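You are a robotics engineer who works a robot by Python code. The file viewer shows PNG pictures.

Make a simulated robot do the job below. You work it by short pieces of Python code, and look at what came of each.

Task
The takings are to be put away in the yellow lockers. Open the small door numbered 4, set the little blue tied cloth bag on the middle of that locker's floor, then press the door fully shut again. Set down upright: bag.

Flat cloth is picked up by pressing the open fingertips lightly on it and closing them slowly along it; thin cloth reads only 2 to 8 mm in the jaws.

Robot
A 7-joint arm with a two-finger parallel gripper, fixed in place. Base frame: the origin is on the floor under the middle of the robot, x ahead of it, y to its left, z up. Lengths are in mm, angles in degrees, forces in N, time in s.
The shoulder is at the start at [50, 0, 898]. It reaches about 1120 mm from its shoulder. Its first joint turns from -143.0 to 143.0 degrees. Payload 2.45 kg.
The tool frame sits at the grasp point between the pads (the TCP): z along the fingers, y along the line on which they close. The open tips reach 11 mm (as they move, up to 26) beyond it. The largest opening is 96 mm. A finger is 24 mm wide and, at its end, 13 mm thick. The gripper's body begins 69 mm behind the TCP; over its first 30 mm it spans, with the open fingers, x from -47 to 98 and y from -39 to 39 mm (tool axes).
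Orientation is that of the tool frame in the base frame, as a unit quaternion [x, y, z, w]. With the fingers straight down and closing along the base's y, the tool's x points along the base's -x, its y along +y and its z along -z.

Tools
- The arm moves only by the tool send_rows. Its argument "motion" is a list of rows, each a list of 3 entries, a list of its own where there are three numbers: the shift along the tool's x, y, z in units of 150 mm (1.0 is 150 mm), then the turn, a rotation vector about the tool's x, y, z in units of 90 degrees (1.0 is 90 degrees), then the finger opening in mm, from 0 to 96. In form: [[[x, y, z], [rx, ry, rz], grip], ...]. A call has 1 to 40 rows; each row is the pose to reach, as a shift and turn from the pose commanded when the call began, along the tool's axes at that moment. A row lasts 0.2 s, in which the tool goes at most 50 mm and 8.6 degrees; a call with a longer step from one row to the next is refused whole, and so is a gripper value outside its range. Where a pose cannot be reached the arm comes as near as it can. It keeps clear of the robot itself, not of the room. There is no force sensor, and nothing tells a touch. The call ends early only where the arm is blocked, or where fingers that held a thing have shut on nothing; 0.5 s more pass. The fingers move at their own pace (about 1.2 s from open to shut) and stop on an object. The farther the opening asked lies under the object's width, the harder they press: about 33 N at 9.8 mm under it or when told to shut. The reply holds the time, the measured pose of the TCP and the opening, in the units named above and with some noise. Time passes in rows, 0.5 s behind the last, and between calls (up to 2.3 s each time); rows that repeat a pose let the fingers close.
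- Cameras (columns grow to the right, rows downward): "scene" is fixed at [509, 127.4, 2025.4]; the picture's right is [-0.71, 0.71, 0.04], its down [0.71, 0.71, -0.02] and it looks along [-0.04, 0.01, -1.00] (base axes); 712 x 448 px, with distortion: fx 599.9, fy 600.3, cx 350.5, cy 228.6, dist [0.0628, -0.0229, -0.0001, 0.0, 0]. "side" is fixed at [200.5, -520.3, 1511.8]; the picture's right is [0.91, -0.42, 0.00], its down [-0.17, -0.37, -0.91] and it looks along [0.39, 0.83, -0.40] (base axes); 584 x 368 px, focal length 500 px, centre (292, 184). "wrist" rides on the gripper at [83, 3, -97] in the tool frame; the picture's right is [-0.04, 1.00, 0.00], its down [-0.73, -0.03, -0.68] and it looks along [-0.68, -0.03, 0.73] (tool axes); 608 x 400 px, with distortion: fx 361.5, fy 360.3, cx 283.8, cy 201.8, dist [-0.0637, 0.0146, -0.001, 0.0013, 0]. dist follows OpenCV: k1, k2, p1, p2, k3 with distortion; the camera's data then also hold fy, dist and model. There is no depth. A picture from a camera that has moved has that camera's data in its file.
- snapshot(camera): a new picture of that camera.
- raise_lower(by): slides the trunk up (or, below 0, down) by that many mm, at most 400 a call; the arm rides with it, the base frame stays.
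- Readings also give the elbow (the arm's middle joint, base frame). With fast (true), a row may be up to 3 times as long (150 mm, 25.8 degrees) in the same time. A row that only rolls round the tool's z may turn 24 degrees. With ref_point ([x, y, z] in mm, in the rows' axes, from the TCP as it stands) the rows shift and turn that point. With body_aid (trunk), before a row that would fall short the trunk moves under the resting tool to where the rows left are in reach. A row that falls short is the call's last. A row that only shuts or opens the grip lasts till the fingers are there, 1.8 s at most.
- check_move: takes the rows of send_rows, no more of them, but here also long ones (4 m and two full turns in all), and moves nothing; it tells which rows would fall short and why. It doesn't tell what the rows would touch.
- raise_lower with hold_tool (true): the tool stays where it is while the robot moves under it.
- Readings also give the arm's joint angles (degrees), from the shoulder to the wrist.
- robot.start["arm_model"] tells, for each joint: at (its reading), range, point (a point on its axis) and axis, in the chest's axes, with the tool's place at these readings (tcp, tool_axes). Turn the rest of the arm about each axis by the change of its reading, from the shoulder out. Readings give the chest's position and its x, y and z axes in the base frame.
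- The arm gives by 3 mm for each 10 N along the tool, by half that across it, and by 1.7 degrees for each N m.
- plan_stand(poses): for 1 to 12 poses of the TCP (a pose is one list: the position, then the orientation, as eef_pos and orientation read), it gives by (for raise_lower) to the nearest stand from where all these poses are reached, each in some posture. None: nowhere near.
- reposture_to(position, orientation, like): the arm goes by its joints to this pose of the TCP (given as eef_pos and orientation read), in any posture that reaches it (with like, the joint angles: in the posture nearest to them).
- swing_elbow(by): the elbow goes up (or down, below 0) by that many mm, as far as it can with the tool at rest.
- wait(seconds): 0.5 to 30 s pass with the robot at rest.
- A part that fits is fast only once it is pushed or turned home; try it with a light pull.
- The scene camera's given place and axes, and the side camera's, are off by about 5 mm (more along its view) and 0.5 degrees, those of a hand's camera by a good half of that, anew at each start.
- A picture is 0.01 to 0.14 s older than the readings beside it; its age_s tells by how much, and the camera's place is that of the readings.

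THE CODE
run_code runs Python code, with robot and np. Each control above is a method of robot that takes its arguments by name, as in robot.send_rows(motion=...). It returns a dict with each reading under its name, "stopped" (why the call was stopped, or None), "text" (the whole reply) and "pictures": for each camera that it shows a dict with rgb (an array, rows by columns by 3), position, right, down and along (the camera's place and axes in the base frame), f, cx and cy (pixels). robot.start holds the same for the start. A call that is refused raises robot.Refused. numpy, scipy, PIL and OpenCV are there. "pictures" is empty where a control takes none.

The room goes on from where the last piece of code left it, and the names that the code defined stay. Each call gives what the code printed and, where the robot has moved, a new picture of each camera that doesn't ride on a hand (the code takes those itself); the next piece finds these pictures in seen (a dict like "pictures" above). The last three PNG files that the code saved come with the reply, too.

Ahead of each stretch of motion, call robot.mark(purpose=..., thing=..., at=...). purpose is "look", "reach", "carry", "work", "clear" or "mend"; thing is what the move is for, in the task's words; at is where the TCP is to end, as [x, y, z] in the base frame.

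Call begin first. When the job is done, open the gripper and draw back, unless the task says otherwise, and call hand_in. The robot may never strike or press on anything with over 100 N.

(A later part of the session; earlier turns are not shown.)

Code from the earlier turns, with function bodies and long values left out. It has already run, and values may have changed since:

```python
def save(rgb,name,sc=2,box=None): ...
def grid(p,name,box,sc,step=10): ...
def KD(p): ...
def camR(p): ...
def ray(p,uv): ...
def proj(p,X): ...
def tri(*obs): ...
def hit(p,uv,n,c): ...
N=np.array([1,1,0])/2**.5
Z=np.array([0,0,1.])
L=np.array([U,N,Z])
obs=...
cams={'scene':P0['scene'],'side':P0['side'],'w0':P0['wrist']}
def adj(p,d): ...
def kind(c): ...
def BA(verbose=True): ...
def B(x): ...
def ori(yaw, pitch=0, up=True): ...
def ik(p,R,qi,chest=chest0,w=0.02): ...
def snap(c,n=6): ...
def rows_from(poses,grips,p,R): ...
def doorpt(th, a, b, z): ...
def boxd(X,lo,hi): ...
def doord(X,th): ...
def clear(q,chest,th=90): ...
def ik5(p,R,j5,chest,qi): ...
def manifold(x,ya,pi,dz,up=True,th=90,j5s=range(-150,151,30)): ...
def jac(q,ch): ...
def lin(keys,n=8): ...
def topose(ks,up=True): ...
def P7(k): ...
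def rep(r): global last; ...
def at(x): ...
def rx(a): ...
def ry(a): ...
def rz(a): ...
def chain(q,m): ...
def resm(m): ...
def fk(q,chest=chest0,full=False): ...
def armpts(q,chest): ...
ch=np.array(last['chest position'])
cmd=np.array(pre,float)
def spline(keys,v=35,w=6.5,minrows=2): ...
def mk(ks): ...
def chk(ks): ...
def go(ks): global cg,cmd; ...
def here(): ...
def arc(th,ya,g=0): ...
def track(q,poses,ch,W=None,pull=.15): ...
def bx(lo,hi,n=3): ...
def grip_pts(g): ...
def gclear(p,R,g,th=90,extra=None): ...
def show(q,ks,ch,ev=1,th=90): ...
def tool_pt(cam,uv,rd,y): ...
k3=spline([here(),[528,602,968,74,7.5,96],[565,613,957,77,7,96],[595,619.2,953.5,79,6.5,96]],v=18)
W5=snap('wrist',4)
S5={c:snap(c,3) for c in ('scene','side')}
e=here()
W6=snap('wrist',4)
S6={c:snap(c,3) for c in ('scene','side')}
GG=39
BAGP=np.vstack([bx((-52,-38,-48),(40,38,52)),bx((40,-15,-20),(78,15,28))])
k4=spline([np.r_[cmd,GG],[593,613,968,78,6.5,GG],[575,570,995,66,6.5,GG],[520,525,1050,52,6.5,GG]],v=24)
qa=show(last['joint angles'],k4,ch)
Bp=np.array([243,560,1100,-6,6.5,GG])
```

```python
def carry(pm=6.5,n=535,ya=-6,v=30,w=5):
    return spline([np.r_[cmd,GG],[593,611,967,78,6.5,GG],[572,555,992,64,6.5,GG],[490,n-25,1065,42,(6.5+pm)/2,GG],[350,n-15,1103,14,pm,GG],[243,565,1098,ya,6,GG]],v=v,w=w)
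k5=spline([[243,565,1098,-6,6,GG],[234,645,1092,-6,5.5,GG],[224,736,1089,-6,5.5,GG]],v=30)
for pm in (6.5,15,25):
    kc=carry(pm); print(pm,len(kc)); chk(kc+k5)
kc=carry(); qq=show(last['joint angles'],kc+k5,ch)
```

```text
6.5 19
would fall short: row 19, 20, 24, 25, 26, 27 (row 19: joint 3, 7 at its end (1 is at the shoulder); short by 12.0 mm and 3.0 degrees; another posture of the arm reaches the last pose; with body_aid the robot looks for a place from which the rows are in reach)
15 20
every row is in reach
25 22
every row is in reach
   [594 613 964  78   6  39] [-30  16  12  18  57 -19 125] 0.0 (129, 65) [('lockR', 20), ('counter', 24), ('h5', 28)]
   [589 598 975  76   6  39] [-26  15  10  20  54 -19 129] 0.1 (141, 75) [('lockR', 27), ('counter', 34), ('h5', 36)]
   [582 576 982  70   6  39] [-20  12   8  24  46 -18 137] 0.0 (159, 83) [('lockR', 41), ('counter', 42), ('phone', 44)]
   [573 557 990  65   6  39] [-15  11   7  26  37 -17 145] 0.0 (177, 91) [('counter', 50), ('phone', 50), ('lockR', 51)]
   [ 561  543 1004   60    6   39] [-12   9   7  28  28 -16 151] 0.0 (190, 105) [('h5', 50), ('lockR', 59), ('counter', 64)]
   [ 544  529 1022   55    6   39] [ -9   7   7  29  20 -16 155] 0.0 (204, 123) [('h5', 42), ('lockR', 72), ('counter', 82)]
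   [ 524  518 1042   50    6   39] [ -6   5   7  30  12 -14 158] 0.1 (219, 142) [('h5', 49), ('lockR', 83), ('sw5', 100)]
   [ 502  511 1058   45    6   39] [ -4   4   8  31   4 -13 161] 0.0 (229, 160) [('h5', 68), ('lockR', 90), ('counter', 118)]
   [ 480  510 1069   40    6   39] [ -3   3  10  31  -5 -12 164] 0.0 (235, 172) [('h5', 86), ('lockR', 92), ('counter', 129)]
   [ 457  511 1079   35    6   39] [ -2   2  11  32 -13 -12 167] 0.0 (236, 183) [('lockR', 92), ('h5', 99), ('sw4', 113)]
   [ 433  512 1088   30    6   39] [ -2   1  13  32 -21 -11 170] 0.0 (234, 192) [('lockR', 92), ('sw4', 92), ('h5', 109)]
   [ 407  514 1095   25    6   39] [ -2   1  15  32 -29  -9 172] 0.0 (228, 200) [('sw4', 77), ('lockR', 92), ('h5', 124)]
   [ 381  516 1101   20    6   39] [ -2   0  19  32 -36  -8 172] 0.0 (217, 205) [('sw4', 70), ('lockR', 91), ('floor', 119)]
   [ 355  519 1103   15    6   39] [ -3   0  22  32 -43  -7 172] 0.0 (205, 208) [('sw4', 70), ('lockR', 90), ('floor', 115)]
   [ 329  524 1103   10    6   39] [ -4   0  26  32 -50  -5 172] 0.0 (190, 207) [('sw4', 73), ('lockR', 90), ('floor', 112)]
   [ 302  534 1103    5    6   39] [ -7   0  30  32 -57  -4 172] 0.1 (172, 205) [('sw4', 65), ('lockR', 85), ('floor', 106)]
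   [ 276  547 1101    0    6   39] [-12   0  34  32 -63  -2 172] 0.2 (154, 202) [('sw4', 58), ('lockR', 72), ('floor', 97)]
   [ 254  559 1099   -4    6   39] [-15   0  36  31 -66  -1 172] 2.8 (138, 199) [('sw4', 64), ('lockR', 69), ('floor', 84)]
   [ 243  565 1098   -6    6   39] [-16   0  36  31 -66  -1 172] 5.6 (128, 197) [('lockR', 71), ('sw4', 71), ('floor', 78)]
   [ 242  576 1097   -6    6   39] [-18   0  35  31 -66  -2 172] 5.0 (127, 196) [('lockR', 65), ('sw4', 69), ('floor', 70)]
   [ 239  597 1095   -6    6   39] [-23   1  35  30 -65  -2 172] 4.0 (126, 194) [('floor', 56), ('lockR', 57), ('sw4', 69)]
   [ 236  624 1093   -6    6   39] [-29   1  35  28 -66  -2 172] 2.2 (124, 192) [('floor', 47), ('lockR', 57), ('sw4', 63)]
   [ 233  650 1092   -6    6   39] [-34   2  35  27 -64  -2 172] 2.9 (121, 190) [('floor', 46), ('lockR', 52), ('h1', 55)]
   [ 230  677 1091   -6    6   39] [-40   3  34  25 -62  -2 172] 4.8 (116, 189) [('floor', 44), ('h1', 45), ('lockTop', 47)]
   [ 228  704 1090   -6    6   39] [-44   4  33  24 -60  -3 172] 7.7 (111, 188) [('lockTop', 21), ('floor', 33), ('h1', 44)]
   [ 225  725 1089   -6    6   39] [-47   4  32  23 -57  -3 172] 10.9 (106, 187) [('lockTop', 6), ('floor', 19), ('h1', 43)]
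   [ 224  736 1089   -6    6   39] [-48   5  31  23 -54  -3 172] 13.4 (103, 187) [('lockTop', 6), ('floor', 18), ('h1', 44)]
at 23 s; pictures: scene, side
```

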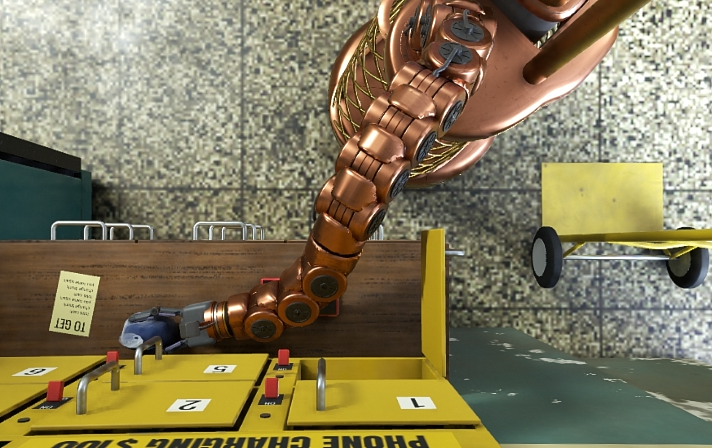

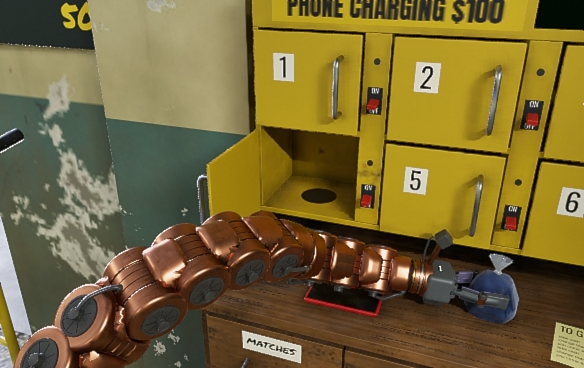

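```python
def carry(p1,p2,ya=-8):
    return spline([np.r_[cmd,GG],[593,611,967,78,6.5,GG],[572,555,994,64,9,GG],[490,515,1065,42,p1,GG],[355,525,1105,14,p2,GG],[247,568,1100,ya,6.5,GG]],v=30,w=5)
k5=spline([[247,568,1100,-8,6.5,GG],[236,645,1092,-8,5.5,GG],[224,736,1089,-8,5.5,GG]],v=30)
for p1,p2 in ((14,15),(18,18),(21,18),(22,22),(25,22),(28,26)):
    kc=carry(p1,p2)
    for pull in (0,.1):
        o=track(last['joint angles'],topose(kc+k5),ch,pull=pull); Q=np.array([q for q,_ in o])
        print(p1,p2,pull,'err',round(max(e for _,e in o),1),'j3',np.round(Q[::2,2]).astype(int),'j5',np.round(Q[::2,4]).astype(int),'maxstep',np.abs(np.diff(Q,axis=0)).max(0))
    chk(kc+k5)
```

```text
14 15 0 err 0.2 j3 [14 14 14 15 16 19 22 26 31 36 36 36 35 33] j5 [55 43 30 24 18 11  7  2 -3 21 37 55 58 61] maxstep [ 5.8  2.3  3.5  2.8 27.3  2.  30.1]
14 15 0.1 err 0.2 j3 [12 10  9  9 11 15 20 25 32 36 36 36 34 30] j5 [ 56  46  33  22  11  -2 -13 -22 -27  16  38  55  64  75] maxstep [ 5.7  2.2  3.8  2.8 45.2  2.  46.7]
every row is in reach
18 18 0 err 0.2 j3 [14 14 14 13 13 16 18 21 26 33 36 36 36 34 32] j5 [55 43 31 30 30 23 19 15 11  5 31 45 56 59 61] maxstep [ 5.8  2.2  3.9  2.8 15.1  2.6 16.2]
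18 18 0.1 err 0.2 j3 [12 10  9  8  9 13 17 22 27 34 36 36 36 32 28] j5 [ 56  47  34  29  22  11   1  -5  -8 -11  35  46  60  70  80] maxstep [ 5.5  2.2  3.9  2.8 34.2  2.6 36.9]
every row is in reach
21 18 0 err 0.2 j3 [14 14 14 13 10 13 17 21 26 33 36 36 36 34 32] j5 [55 43 31 35 39 33 28 23 18 12 31 46 57 59 61] maxstep [ 5.8  2.3  3.6  2.9 13.9  3.1 14.9]
21 18 0.1 err 0.2 j3 [12 10  9  7  6 11 16 21 27 34 36 36 35 32 27] j5 [56 46 34 33 30 20 11  5  1 -2 31 48 62 72 82] maxstep [ 5.5  2.2  3.6  2.9 17.2  3.  20. ]
every row is in reach
22 22 0 err 0.2 j3 [14 14 14 12  9 11 14 16 22 31 36 36 36 34 32] j5 [55 42 31 37 43 37 33 30 26 19 35 46 56 59 61] maxstep [ 5.8  2.3  5.   2.9 19.2  3.3 20.6]
22 22 0.1 err 0.2 j3 [12 10  9  7  6 10 14 18 23 32 36 36 35 32 27] j5 [56 46 34 34 32 23 17 15 14 12 34 47 61 72 81] maxstep [ 5.5  2.2  4.7  2.9 22.2  3.3 23.3]
every row is in reach
25 22 0 err 0.2 j3 [14 14 14 12  4  6 10 13 18 26 35 36 36 35 33] j5 [55 43 32 39 54 50 46 42 38 33 27 38 55 57 60] maxstep [ 5.8  2.3  4.6  2.9 11.5  3.7 13.2]
25 22 0.1 err 0.2 j3 [12 10  9  6  2  6 11 15 20 27 35 35 36 34 29] j5 [56 46 35 37 41 35 30 27 26 25 24 42 56 66 76] maxstep [ 5.5  2.2  4.3  2.9 14.3  3.7 15.7]
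every row is in reach
28 26 0 err 0.2 j3 [14 14 14 12 -1 -4  0  3  6 14 25 33 35 36 34 32] j5 [55 43 32 41 67 68 65 63 62 61 58 55 55 57 60 62] maxstep [ 7.8  2.3  8.2  2.9 14.   5.3  8.7]
28 26 0.1 err 0.2 j3 [12 10  9  6 -2  0  5  8 12 18 28 34 35 35 31 27] j5 [56 46 35 40 50 47 43 41 42 43 44 47 54 63 73 83] maxstep [5.9 2.2 5.3 2.9 7.2 4.2 9.6]
every row is in reach
at 23 s; pictures: scene, side
```

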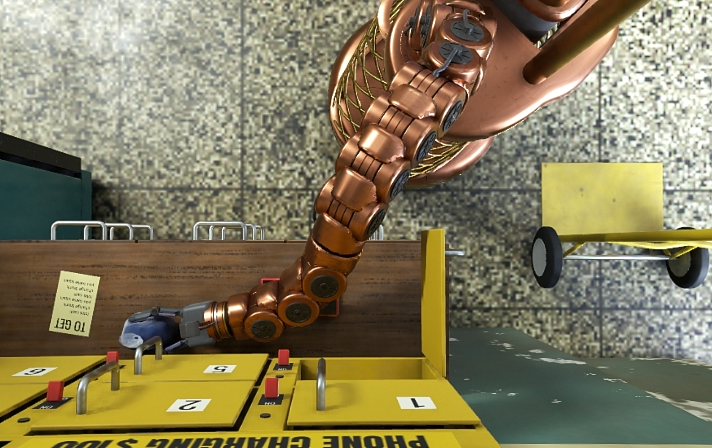

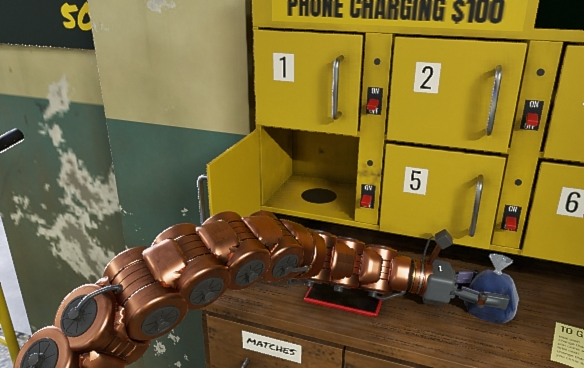

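```python
kl=spline([np.r_[cmd,GG],[594,611,967,78,6.5,GG],[574,553,992,64,9,GG]],v=20,w=4)
def carry2(st): return spline([st,[492,508,1062,42,24,GG],[355,520,1105,14,22,GG],[247,568,1100,-8,6.5,GG]],v=30,w=5)
kc=carry2(kl[-1])
for k in kl+kc: print(np.round(k),gclear(*topose([k])[0],0,extra=BAGP)[:2],gclear(*topose([k])[0],45)[:1])
t=robot.check_move(motion=mk(kl+kc+k5))['text']; print(t)
if t.startswith('every'):
    robot.mark(purpose='carry',thing='little blue tied cloth bag',at=at([224,737,1084]))
    go([np.r_[cmd,GG]]+kl)
    W7=snap('wrist',3); grid(W7,'a.png',(0,0,608,400),2,20)
    S7={c:snap(c,3) for c in ('scene','side')}
    grid(S7['side'],'b.png',(400,200,560,340),7)
```

```text
[595. 615. 961.  79.   6.  39.] [('counter', 0), ('lockR', 5)] [('lockR', 17)]
[593. 606. 971.  77.   7.  39.] [('counter', 11), ('lockR', 11)] [('lockR', 22)]
[589. 592. 981.  74.   7.  39.] [('lockR', 9), ('sw5', 15)] [('lockR', 30)]
[584. 576. 988.  70.   8.  39.] [('lockR', 11), ('sw5', 19)] [('lockR', 36)]
[577. 561. 992.  66.   9.  39.] [('lockR', 23), ('counter', 29)] [('lockR', 45)]
[574. 553. 992.  64.   9.  39.] [('counter', 30), ('lockR', 30)] [('lockR', 52)]
[569. 548. 998.  63.  11.  39.] [('h5', 29), ('counter', 34)] [('h5', 50)]
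[ 559.  537. 1010.   59.   14.   39.] [('h5', 29), ('sw5', 39)] [('h5', 48)]
[ 545.  526. 1025.   55.   18.   39.] [('h5', 28), ('sw5', 43)] [('h5', 44)]
[ 530.  517. 1038.   51.   21.   39.] [('h5', 19), ('lockR', 56)] [('h5', 48)]
[ 513.  511. 1050.   47.   23.   39.] [('h5', 23), ('lockR', 60)] [('h5', 60)]
[ 495.  508. 1061.   43.   24.   39.] [('h5', 38), ('lockR', 61)] [('h5', 76)]
[ 475.  508. 1071.   38.   24.   39.] [('h5', 52), ('lockR', 60)] [('h5', 91)]
[ 451.  510. 1081.   33.   24.   39.] [('lockR', 58), ('h5', 66)] [('lockR', 92)]
[ 425.  512. 1091.   28.   23.   39.] [('lockR', 56), ('sw4', 73)] [('sw4', 84)]
[ 399.  514. 1098.   23.   23.   39.] [('sw4', 47), ('lockR', 55)] [('sw4', 71)]
[ 373.  517. 1104.   18.   22.   39.] [('sw4', 37), ('lockR', 53)] [('sw4', 68)]
[ 350.  521. 1105.   13.   22.   39.] [('sw4', 38), ('lockR', 51)] [('sw4', 69)]
[ 329.  526. 1105.    9.   20.   39.] [('sw4', 40), ('lockR', 53)] [('sw4', 71)]
[ 308.  534. 1105.    4.   18.   39.] [('sw4', 38), ('lockR', 48)] [('sw4', 64)]
[ 288.  543. 1104.    0.   15.   39.] [('sw4', 31), ('lockR', 39)] [('sw4', 55)]
[ 269.  554. 1103.   -4.   11.   39.] [('lockR', 34), ('sw4', 37)] [('sw4', 54)]
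[ 254.  563. 1101.   -7.    8.   39.] [('floor', 39), ('lockR', 42)] [('sw4', 59)]
[ 247.  568. 1100.   -8.    7.   39.] [('floor', 32), ('lockR', 49)] [('lockR', 64)]
every row is in reach
t 25.2 stopped None tcp [573.  553.4 992.3] yaw 64.1 pitch 9.0 roll 0.0 gap 41.9 q [-18.3, 9.9, 12.3, 25.6, 35.0, -16.8, 136.8] elbow [ 264.1  280.1 1173.1] chest [0.9, -0.0, 844.3]
  off [-1.   0.4  0.3]
at 26 s; pictures: scene, side, a.png, b.png
```

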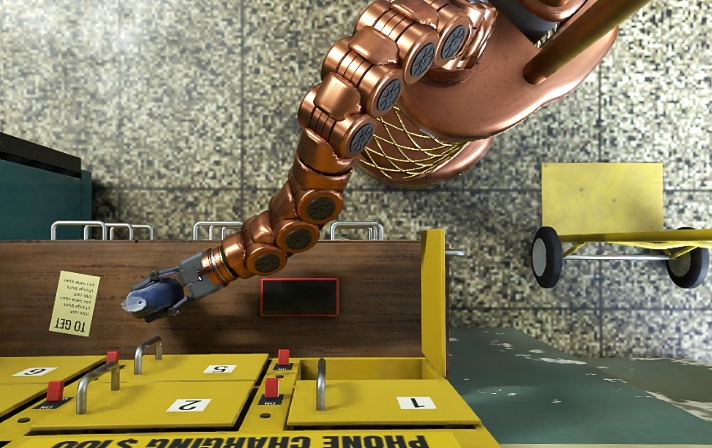

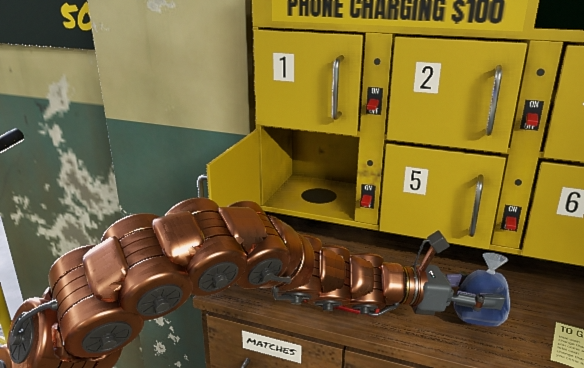

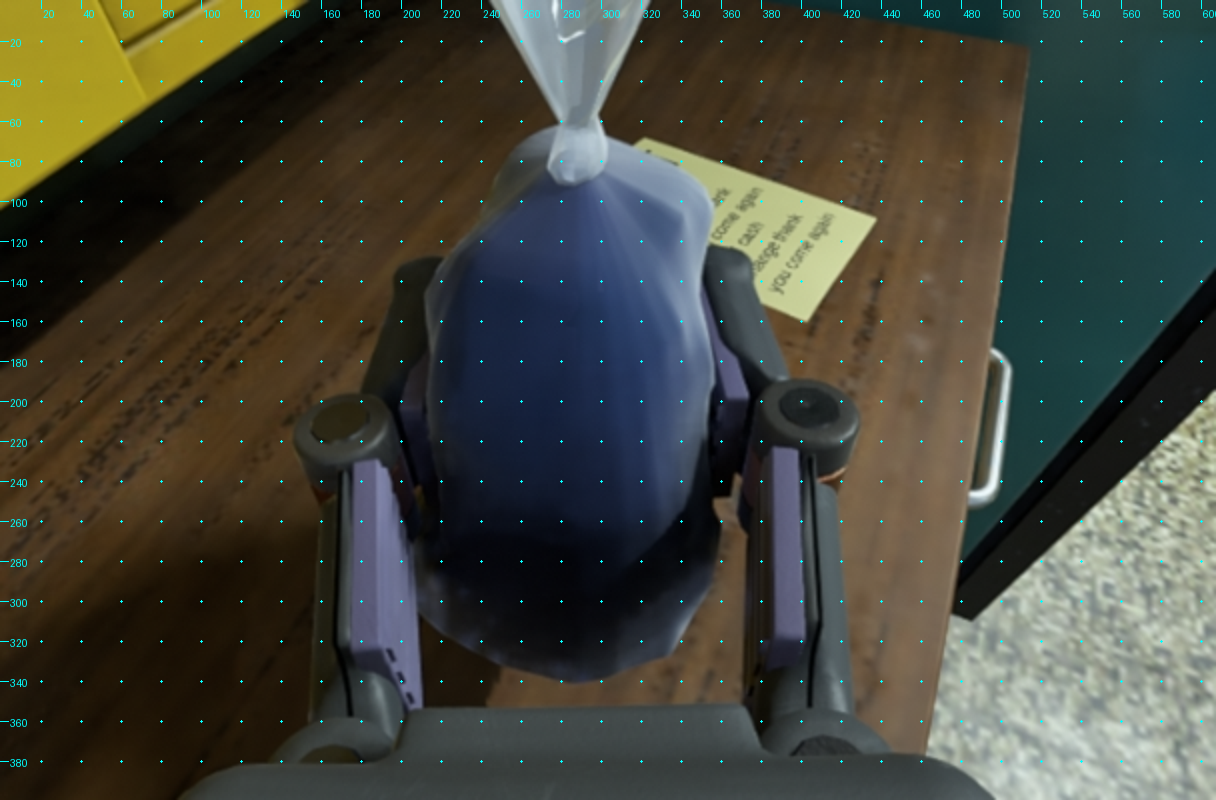

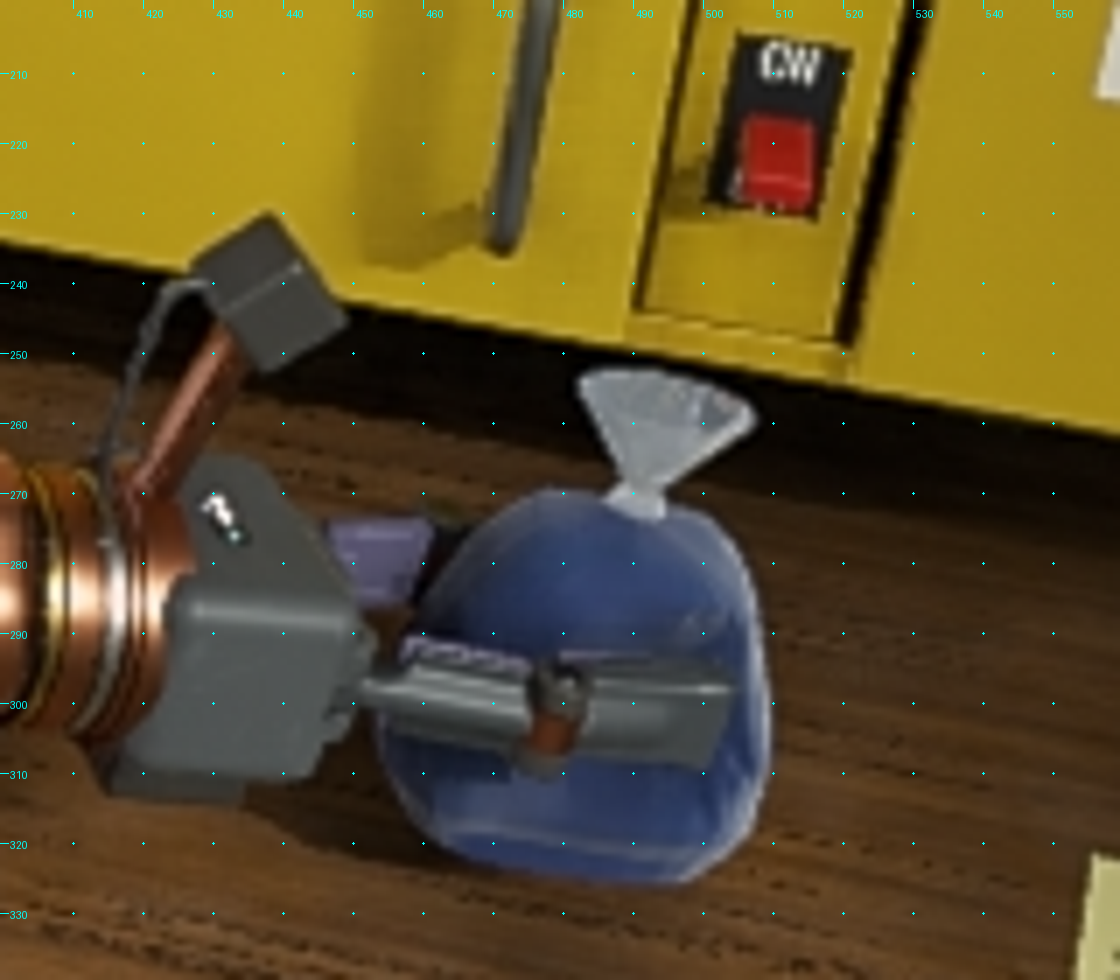

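```python
kc=carry2(here())
t=robot.check_move(motion=mk(kc+k5))['text']; print(t)
if t.startswith('every'):
    robot.mark(purpose='carry',thing='little blue tied cloth bag',at=at([224,737,1084]))
    go(kc)
    W8=snap('wrist',4); grid(W8,'a.png',(0,0,608,400),3,20)
    S8={c:snap(c,3) for c in ('scene','side')}
    grid(S8['side'],'b.png',(200,100,420,280),6); grid(S8['scene'],'c.png',(270,200,470,400),5)
```

```text
every row is in reach
t 29.7 stopped None tcp [ 245.2  567.2 1100.3] yaw -7.8 pitch 6.5 roll -0.2 gap 41.8 q [-18.7, -0.2, 36.7, 29.6, 21.4, 2.3, 82.9] elbow [ 290.1   90.4 1160.5] chest [0.8, -0.0, 844.4]
  off [-1.8 -0.8  0.3]
at 30 s; pictures: scene, side, a.png, b.png, c.png
```

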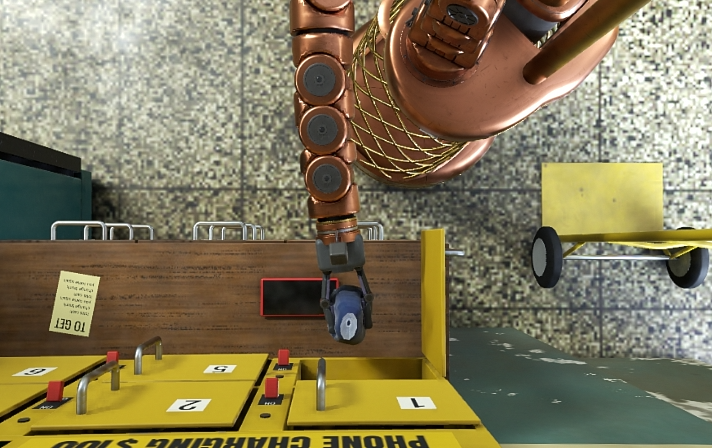

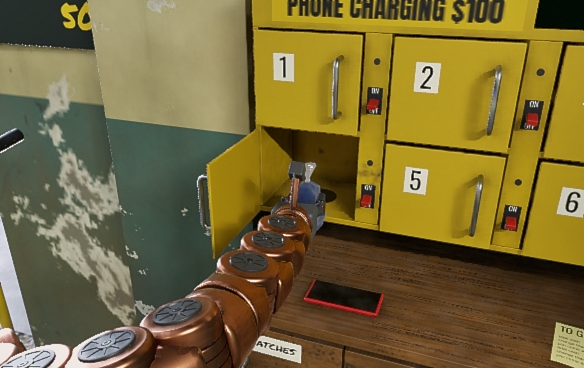

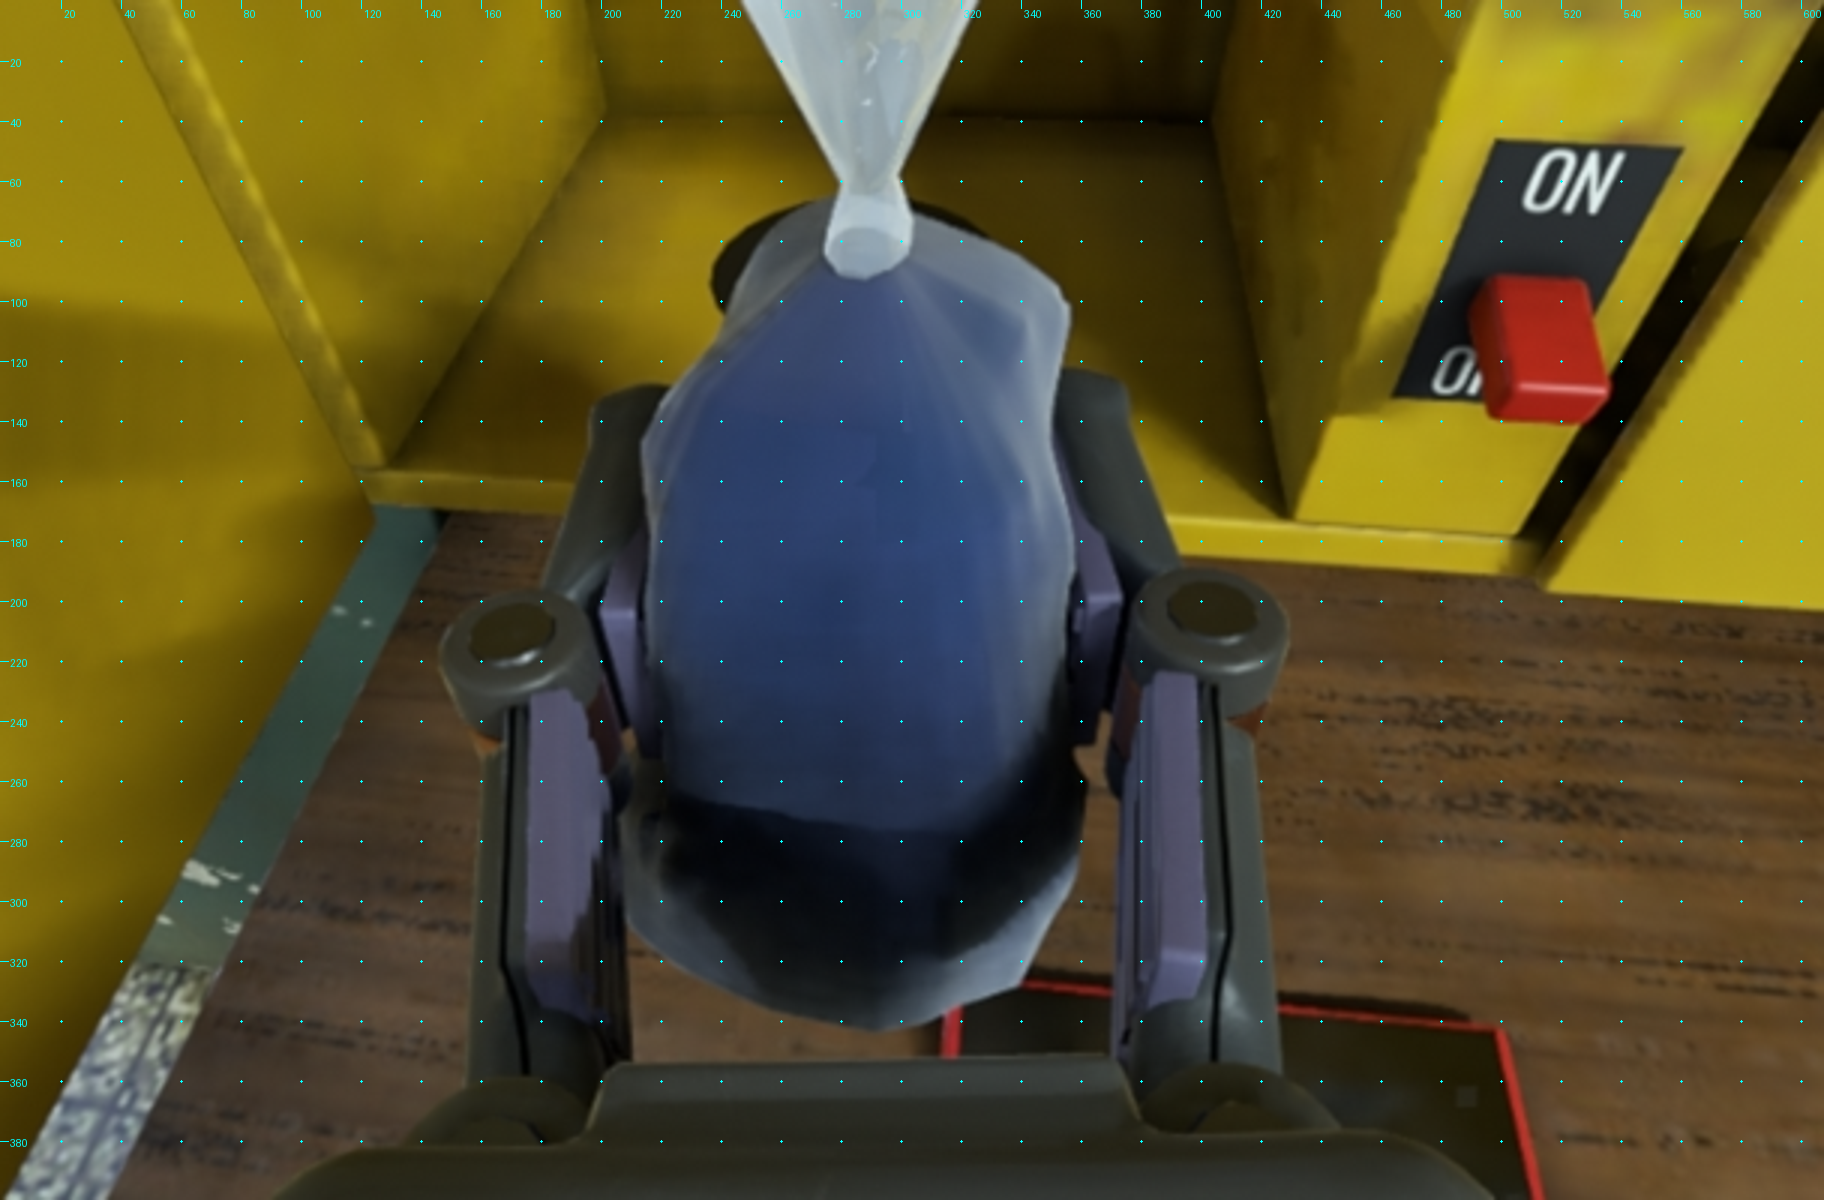

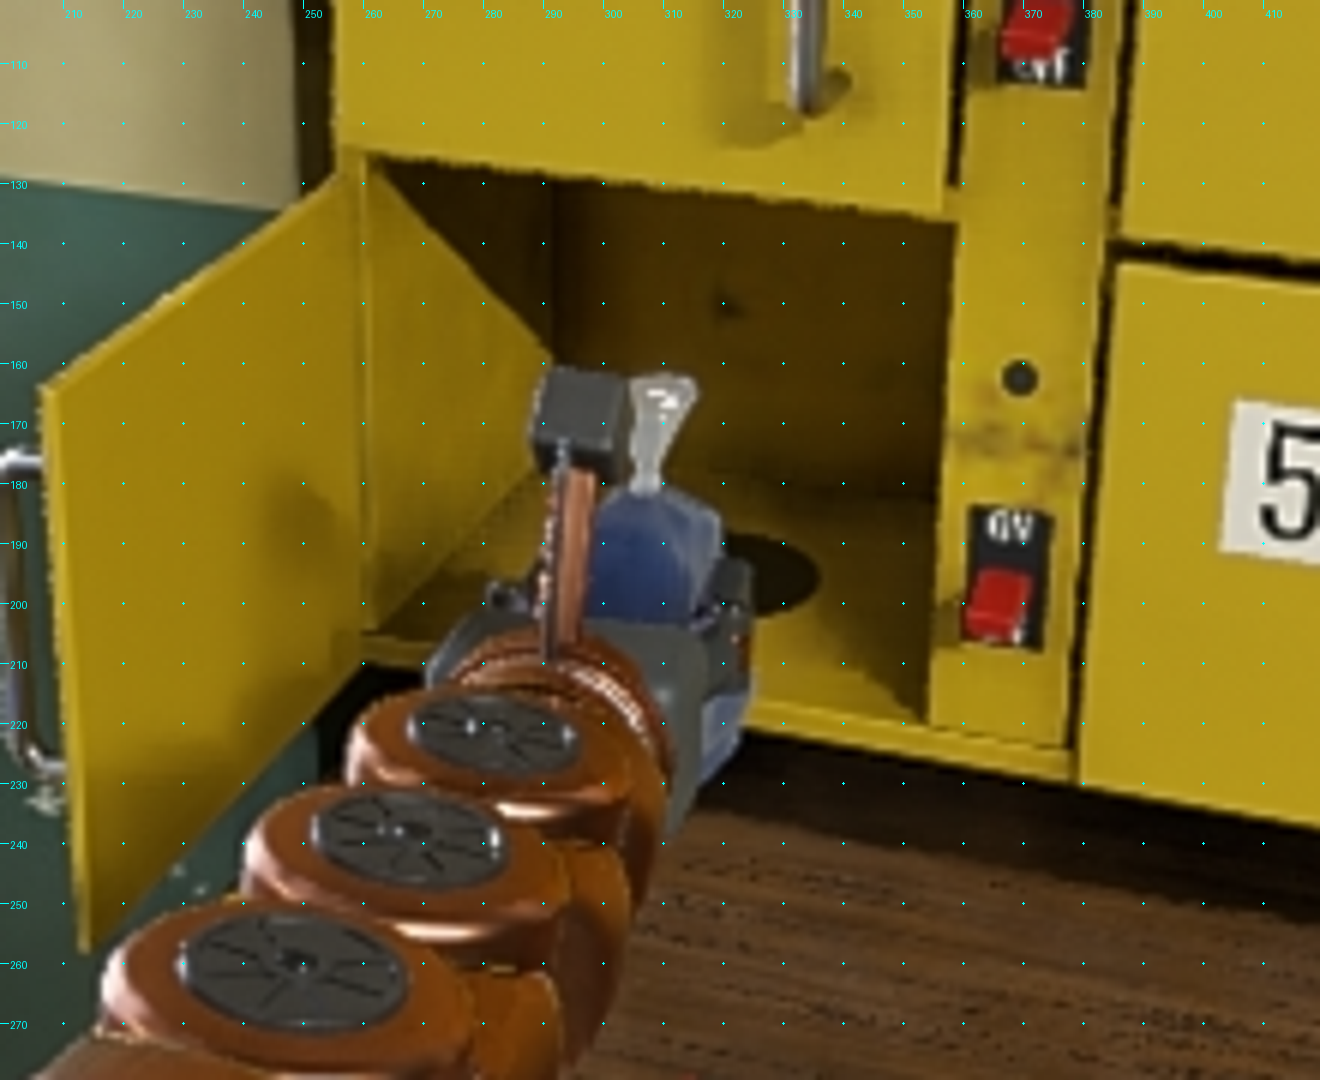

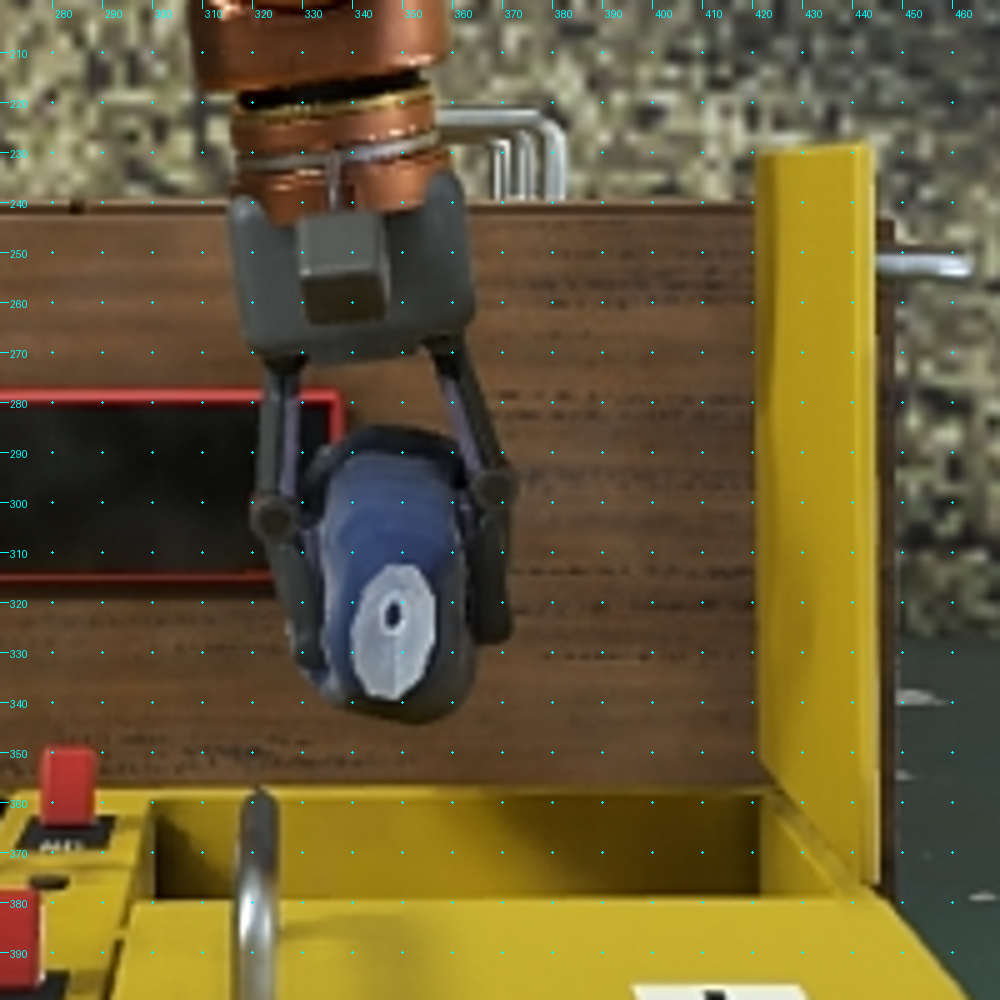

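```python
cams['w8']=W8
for k,uv in {'sw_tl':(498.3,45.7),'sw_tr':(561,48.7),'sw_bl':(463.5,131.8),'d5_bl':(514.5,196.5),'ph_br':(497.5,344)}.items(): obs[k]['w8']=uv
obs['f_fl']={'w8':(128.3,155.3),'side':(262.3,205),'scene':(421.5,358.3)}
obs['f_fr']={'w8':(430.3,172),'side':(354,220.3),'scene':(300.5,359)}
obs['f_bl']={'w8':(201.5,37.5),'side':(291.7,173.5)}
D,C,PT=BA(False)
for k in ['f_fl','f_fr','f_bl','sw_tl','d5_bl','ctr','d4_bl','d4_tl']: print(k,PT[k],{c:np.round(proj(C[c],B(PT[k]))[0]-obs[k][c],1).tolist() for c in obs[k]})
FZ=np.mean([PT[k][2] for k in ('f_fl','f_fr')])
cs=np.array([L@hit(C['w8'],uv,Z,FZ) for uv in [(128.3,155.3),(430.3,172),(403.5,41),(201.5,37.5)]]); print(cs,cs.mean(0))
print('disc',L@hit(C['side'],(318.4,195.2),Z,FZ),[L@hit(C['w8'],uv,Z,FZ) for uv in [(236.5,93),(260,69.5),(315,70.5)]])
print('door1 bottom',L@hit(C['side'],(310,130),N,642))
print('bag',[L@hit(C['scene'],uv,Z,1075) for uv in [(346,284.5),(354,344.3)]],'neck',L@tri((C['scene'],(348,322)),(C['side'],(307,177)),(C['w8'],(289.3,60)))[0])
k5=spline([here(),[236,645,1093,-8,5.5,GG],[224.5,728,1089,-8,5,GG],[223.5,736.5,1087,-8,5.5,GG],[223.5,737,1081.5,-8,6.3,GG]],v=20)
show(last['joint angles'],k5,ch); chk(k5)
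for k in k5:
    p,R=topose([k])[0]; print('cam top',L@(p+R@[107,15,-108]),'cam front',L@(p+R@[92,15,-92]),'box',L@(p+R@[-47.5,0,-79]))
```

```text
cost 34.82454040270024 yaw,off 44.91653775178142 642.2822136976761
[[-5.93, 0.62, -4.76, -0.58, -0.06, -0.01], [0.57, 0.02, -2.27, -0.42, 0.08, -0.03], [-0.76, -0.62, -0.79, -0.11, -0.01, 0.13]]
f_fl [ 122.8  651.3 1031.9] {'w8': [0.0, 0.1], 'side': [-0.0, -0.3], 'scene': [0.0, 0.0]}
f_fr [ 324.3  650.7 1033.1] {'w8': [-0.2, 0.1], 'side': [0.2, -0.5], 'scene': [-0.6, -0.1]}
f_bl [ 135.2  801.5 1045.6] {'w8': [-0.0, -0.1], 'side': [0.1, 0.3]}
sw_tl [ 333.7  649.  1115.9] {'w1': [-0.2, -0.3], 'w2': [0.2, 0.1], 'side': [0.0, -0.0], 'w8': [-0.1, 0.1]}
d5_bl [ 376.9  642.5 1024.6] {'scene': [0.0, -0.1], 'w1': [0.1, 0.1], 'w2': [-0.3, -0.2], 'w8': [0.3, 0.0]}
ctr [ 50.6 462.1 903.2] {'scene': [0.4, 0.1], 'side': [-0.8, 1.5], 'w0': [-0.0, 1.3]}
d4_bl [ 117.2  642.4 1024.7] {'scene': [-0.3, -0.2], 'side': [0.7, -0.4], 'w0': [-0.5, 0.1], 'w1': [-0.5, 0.0], 'w2': [-0.0, 0.1]}
d4_tl [ 117.4  642.2 1205.1] {'scene': [0.6, -0.4], 'side': [0.4, -0.3]}
[[ 123.2  650.8 1032.5]
 [ 324.7  651.4 1032.5]
 [ 323.6  829.2 1032.5]
 [ 124.2  829.4 1032.5]] [ 223.9  740.2 1032.5]
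disc [ 221.9  737.  1032.5] [array([ 183. ,  730.6, 1032.5]), array([ 195.7,  768.4, 1032.5]), array([ 243.8,  769.1, 1032.5])]
door1 bottom [ 230.4  642.  1214.4]
bag [array([ 249.5,  525.6, 1075. ]), array([ 236.8,  620.1, 1075. ])] neck [ 248.4  574.7 1145.9]
   [ 246  575 1099   -8    6   39] [-20   0  36  29  33   2  72] 0.2 (140, 200) [('lockR', 62), ('sw4', 65), ('floor', 71)]
   [ 244  590 1098   -8    6   39] [-23   0  36  29  40   2  65] 0.0 (138, 197) [('lockR', 56), ('floor', 61), ('sw4', 65)]
   [ 241  609 1096   -8    6   39] [-27   1  36  28  49   2  57] 0.0 (135, 195) [('floor', 51), ('lockR', 54), ('sw4', 62)]
   [ 239  627 1094   -8    6   39] [-31   1  36  27  53   2  53] 0.0 (132, 193) [('floor', 48), ('lockR', 53), ('sw4', 60)]
   [ 236  646 1093   -8    5   39] [-35   2  36  26  57   2  49] 0.0 (130, 191) [('floor', 47), ('lockR', 49), ('h1', 55)]
   [ 233  664 1092   -8    5   39] [-38   2  35  25  61   2  46] 0.1 (127, 190) [('h1', 45), ('floor', 46), ('lockR', 49)]
   [ 231  683 1091   -8    5   39] [-41   3  34  24  66   3  44] 0.1 (124, 189) [('lockTop', 41), ('h1', 42), ('floor', 45)]
   [ 228  702 1091   -8    5   39] [-43   4  33  23  71   4  42] 0.1 (122, 189) [('lockTop', 23), ('floor', 34), ('h1', 42)]
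   [ 226  720 1090   -8    5   39] [-44   5  31  22  76   5  41] 0.1 (119, 187) [('lockTop', 7), ('floor', 20), ('h1', 41)]
   [ 224  736 1088   -8    5   39] [-44   6  28  22  81   6  42] 0.0 (117, 186) [('lockTop', 8), ('floor', 16), ('h1', 44)]
   [ 224  737 1082   -8    6   39] [-42   7  26  22  84   6  41] 0.1 (117, 181) [('lockTop', 11), ('floor', 12), ('h1', 47)]
every row is in reach
cam top [ 274.1  483.  1217.5] cam front [ 272.1  497.1 1200.8] box [ 257.6  492.4 1060.8]
cam top [ 272.   497.3 1215.6] cam front [ 270.   511.4 1199. ] box [ 255.4  507.3 1058.9]
cam top [ 269.4  515.2 1213.4] cam front [ 267.4  529.5 1196.8] box [ 252.8  526.  1056.7]
cam top [ 266.9  533.3 1211.4] cam front [ 264.9  547.6 1194.9] box [ 250.1  544.7 1054.8]
cam top [ 264.3  551.4 1209.8] cam front [ 262.3  565.8 1193.3] box [ 247.5  563.3 1053.2]
cam top [ 261.7  569.7 1208.7] cam front [ 259.7  584.1 1192.2] box [ 244.8  582.  1052.1]
cam top [ 259.1  588.1 1207.8] cam front [ 257.   602.5 1191.4] box [ 242.1  600.7 1051.3]
cam top [ 256.5  606.4 1206.9] cam front [ 254.5  620.9 1190.6] box [ 239.5  619.4 1050.5]
cam top [ 254.   624.8 1205.7] cam front [ 252.   639.3 1189.4] box [ 237.   637.9 1049.3]
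cam top [ 252.   641.  1204.3] cam front [ 250.   655.4 1187.8] box [ 235.1  653.3 1047.7]
cam top [ 251.7  644.4 1199.7] cam front [ 249.7  658.5 1183. ] box [ 235.2  654.1 1043. ]
at 30 s; pictures: scene, side
```

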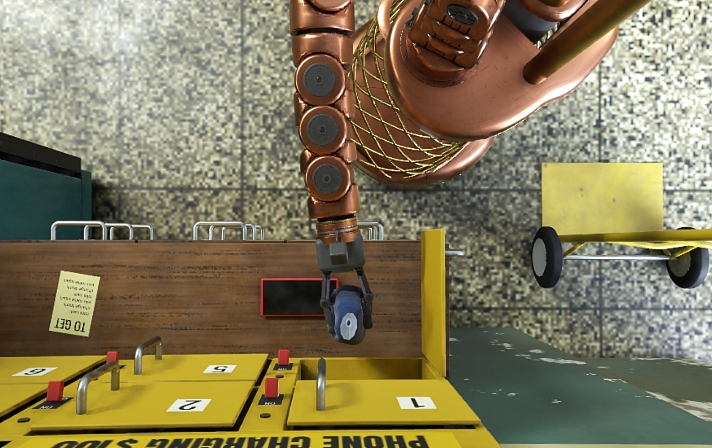

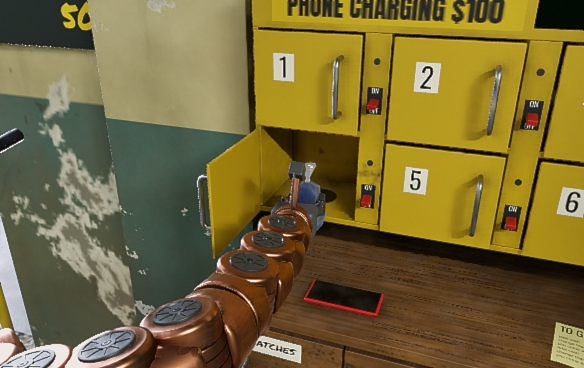

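```python
k5=spline([here(),[236,645,1094,-8,5.5,GG],[224,731,1089,-8,5,GG]],v=19)+[np.array([223.4,734.5,1086,-8,5.7,GG]),np.array([223.3,735,1083.5,-8,6.2,GG]),np.array([223.3,735,1081.8,-8,6.4,GG])]
t=robot.check_move(motion=mk(k5))['text']; print(t,len(k5))
if t.startswith('every'):
    robot.mark(purpose='carry',thing='little blue tied cloth bag',at=at(k5[-1]))
    go(k5)
    W9=snap('wrist',4); grid(W9,'a.png',(0,0,608,400),2.5,20)
    S9={c:snap(c,3) for c in ('scene','side')}
    grid(S9['side'],'b.png',(200,100,420,280),6)
```

```text
every row is in reach 14
t 32.9 stopped None tcp [ 223.4  734.6 1082.8] yaw -8.0 pitch 6.1 roll -0.1 gap 41.8 q [-44.1, 6.2, 28.3, 21.7, 77.2, 5.2, 44.7] elbow [ 248.1  264.4 1170.8] chest [0.7, -0.0, 843.9]
  off [ 0.1 -0.4  1. ]
at 33 s; pictures: scene, side, a.png, b.png
```

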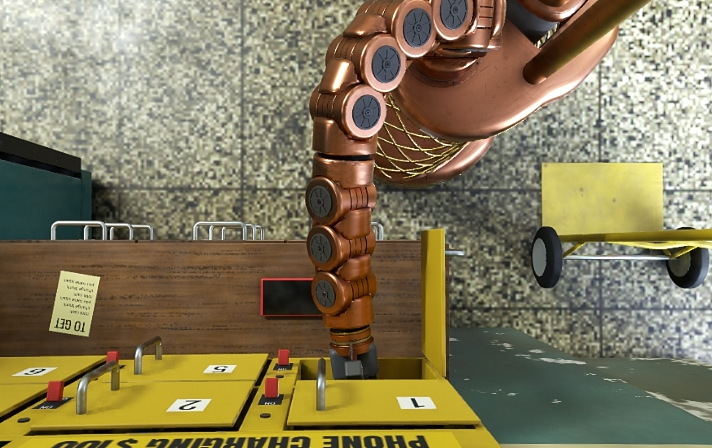

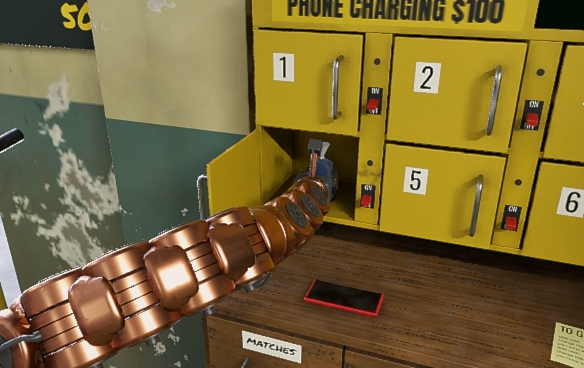

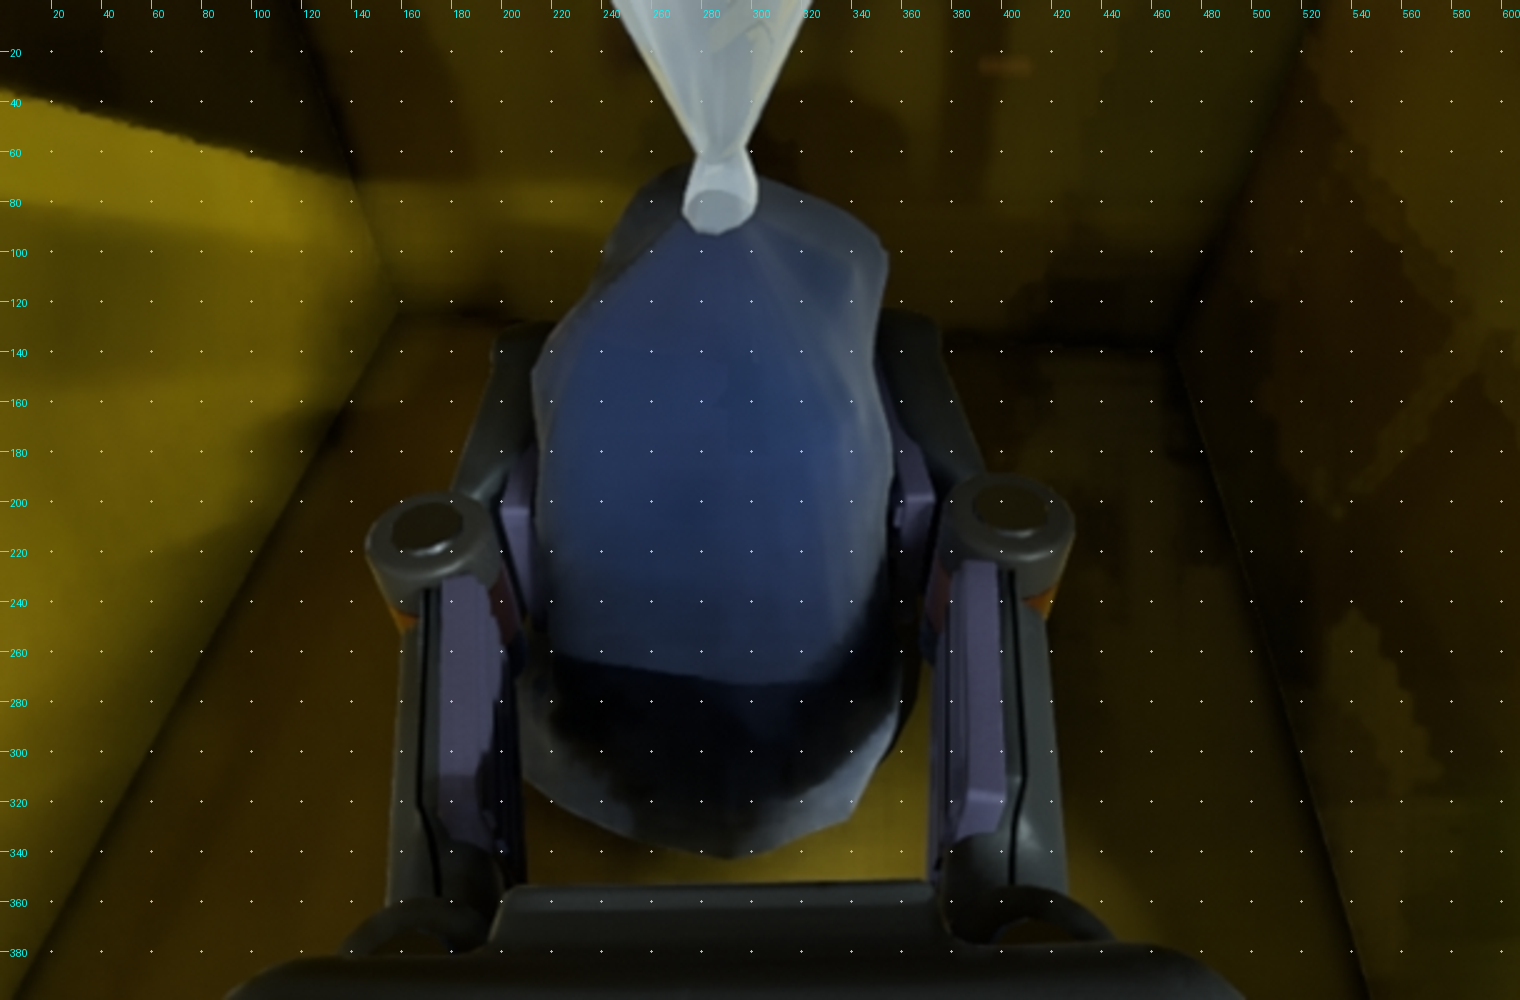

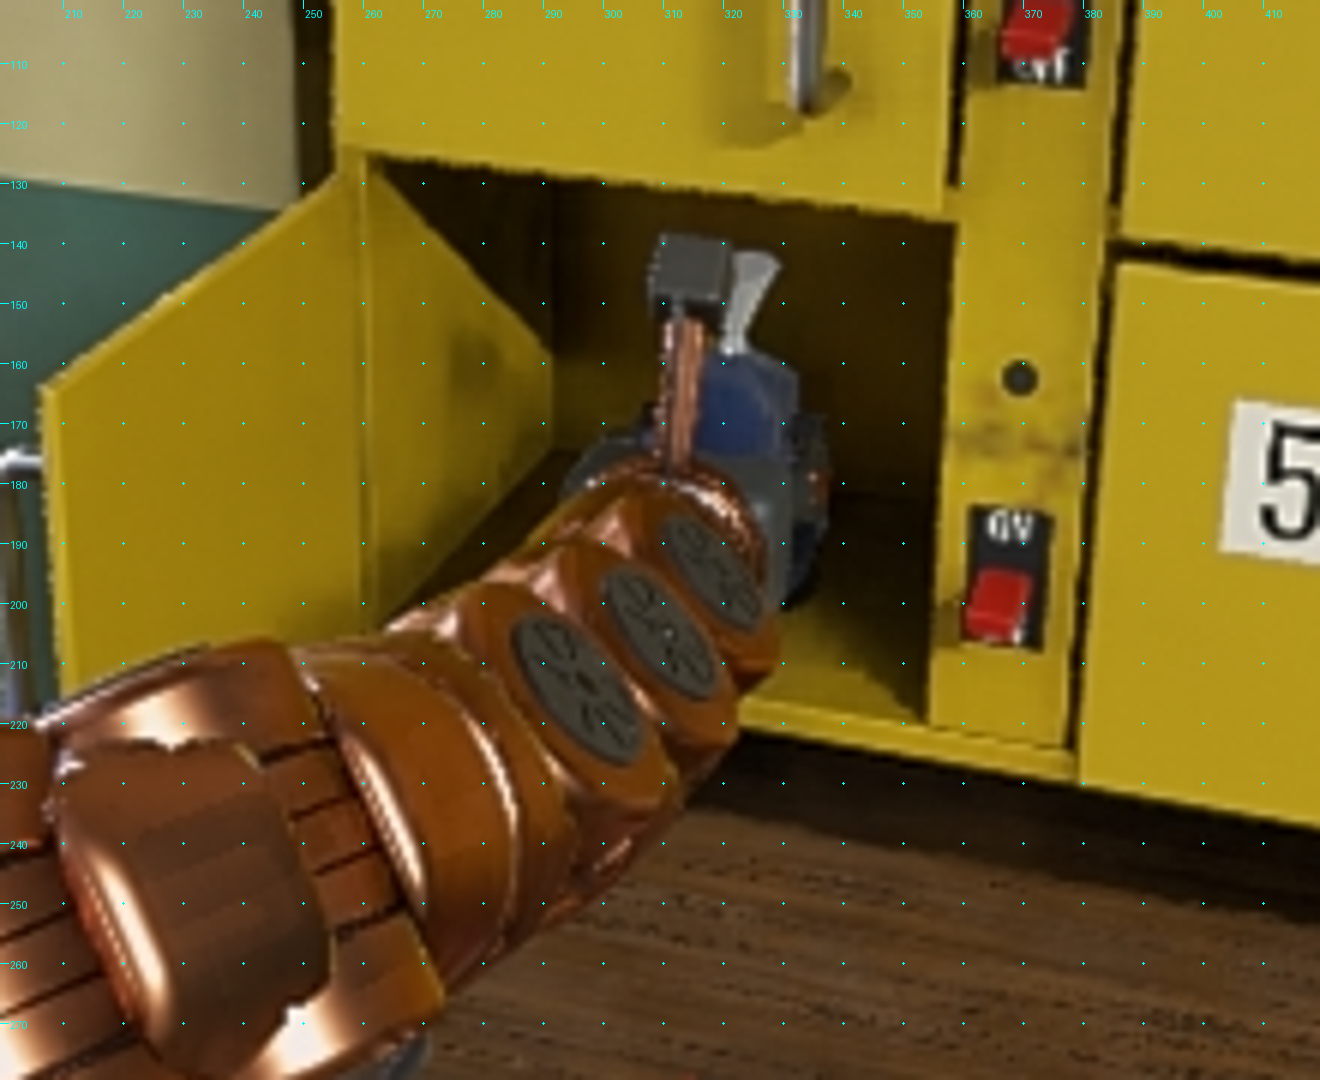

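```python
e=here(); e[5]=96
k6=[e]+spline([e,[232.4,670,1085,-8,6.4,96],[243,590,1098,-7,8,96]],v=30)
t=robot.check_move(motion=mk(k6))['text']; print(t,len(k6))
if t.startswith('every'):
    robot.mark(purpose='clear',thing='little blue tied cloth bag',at=at(k6[-1]))
    go(k6)
    W10=snap('wrist',4); grid(W10,'a.png',(60,0,560,260),3,20)
    S10={c:snap(c,3) for c in ('scene','side')}
    grid(S10['side'],'b.png',(200,100,420,280),6)
```

```text
every row is in reach 8
t 36.0 stopped None tcp [ 242.5  590.8 1097.5] yaw -6.9 pitch 8.2 roll 0.1 gap 95.9 q [-18.5, 1.1, 26.9, 29.4, 79.1, 4.9, 39.9] elbow [ 266.   122.8 1202.7] chest [0.7, -0.0, 843.8]
  off [-0.5  0.8 -0.5]
at 36 s; pictures: scene, side, a.png, b.png
```

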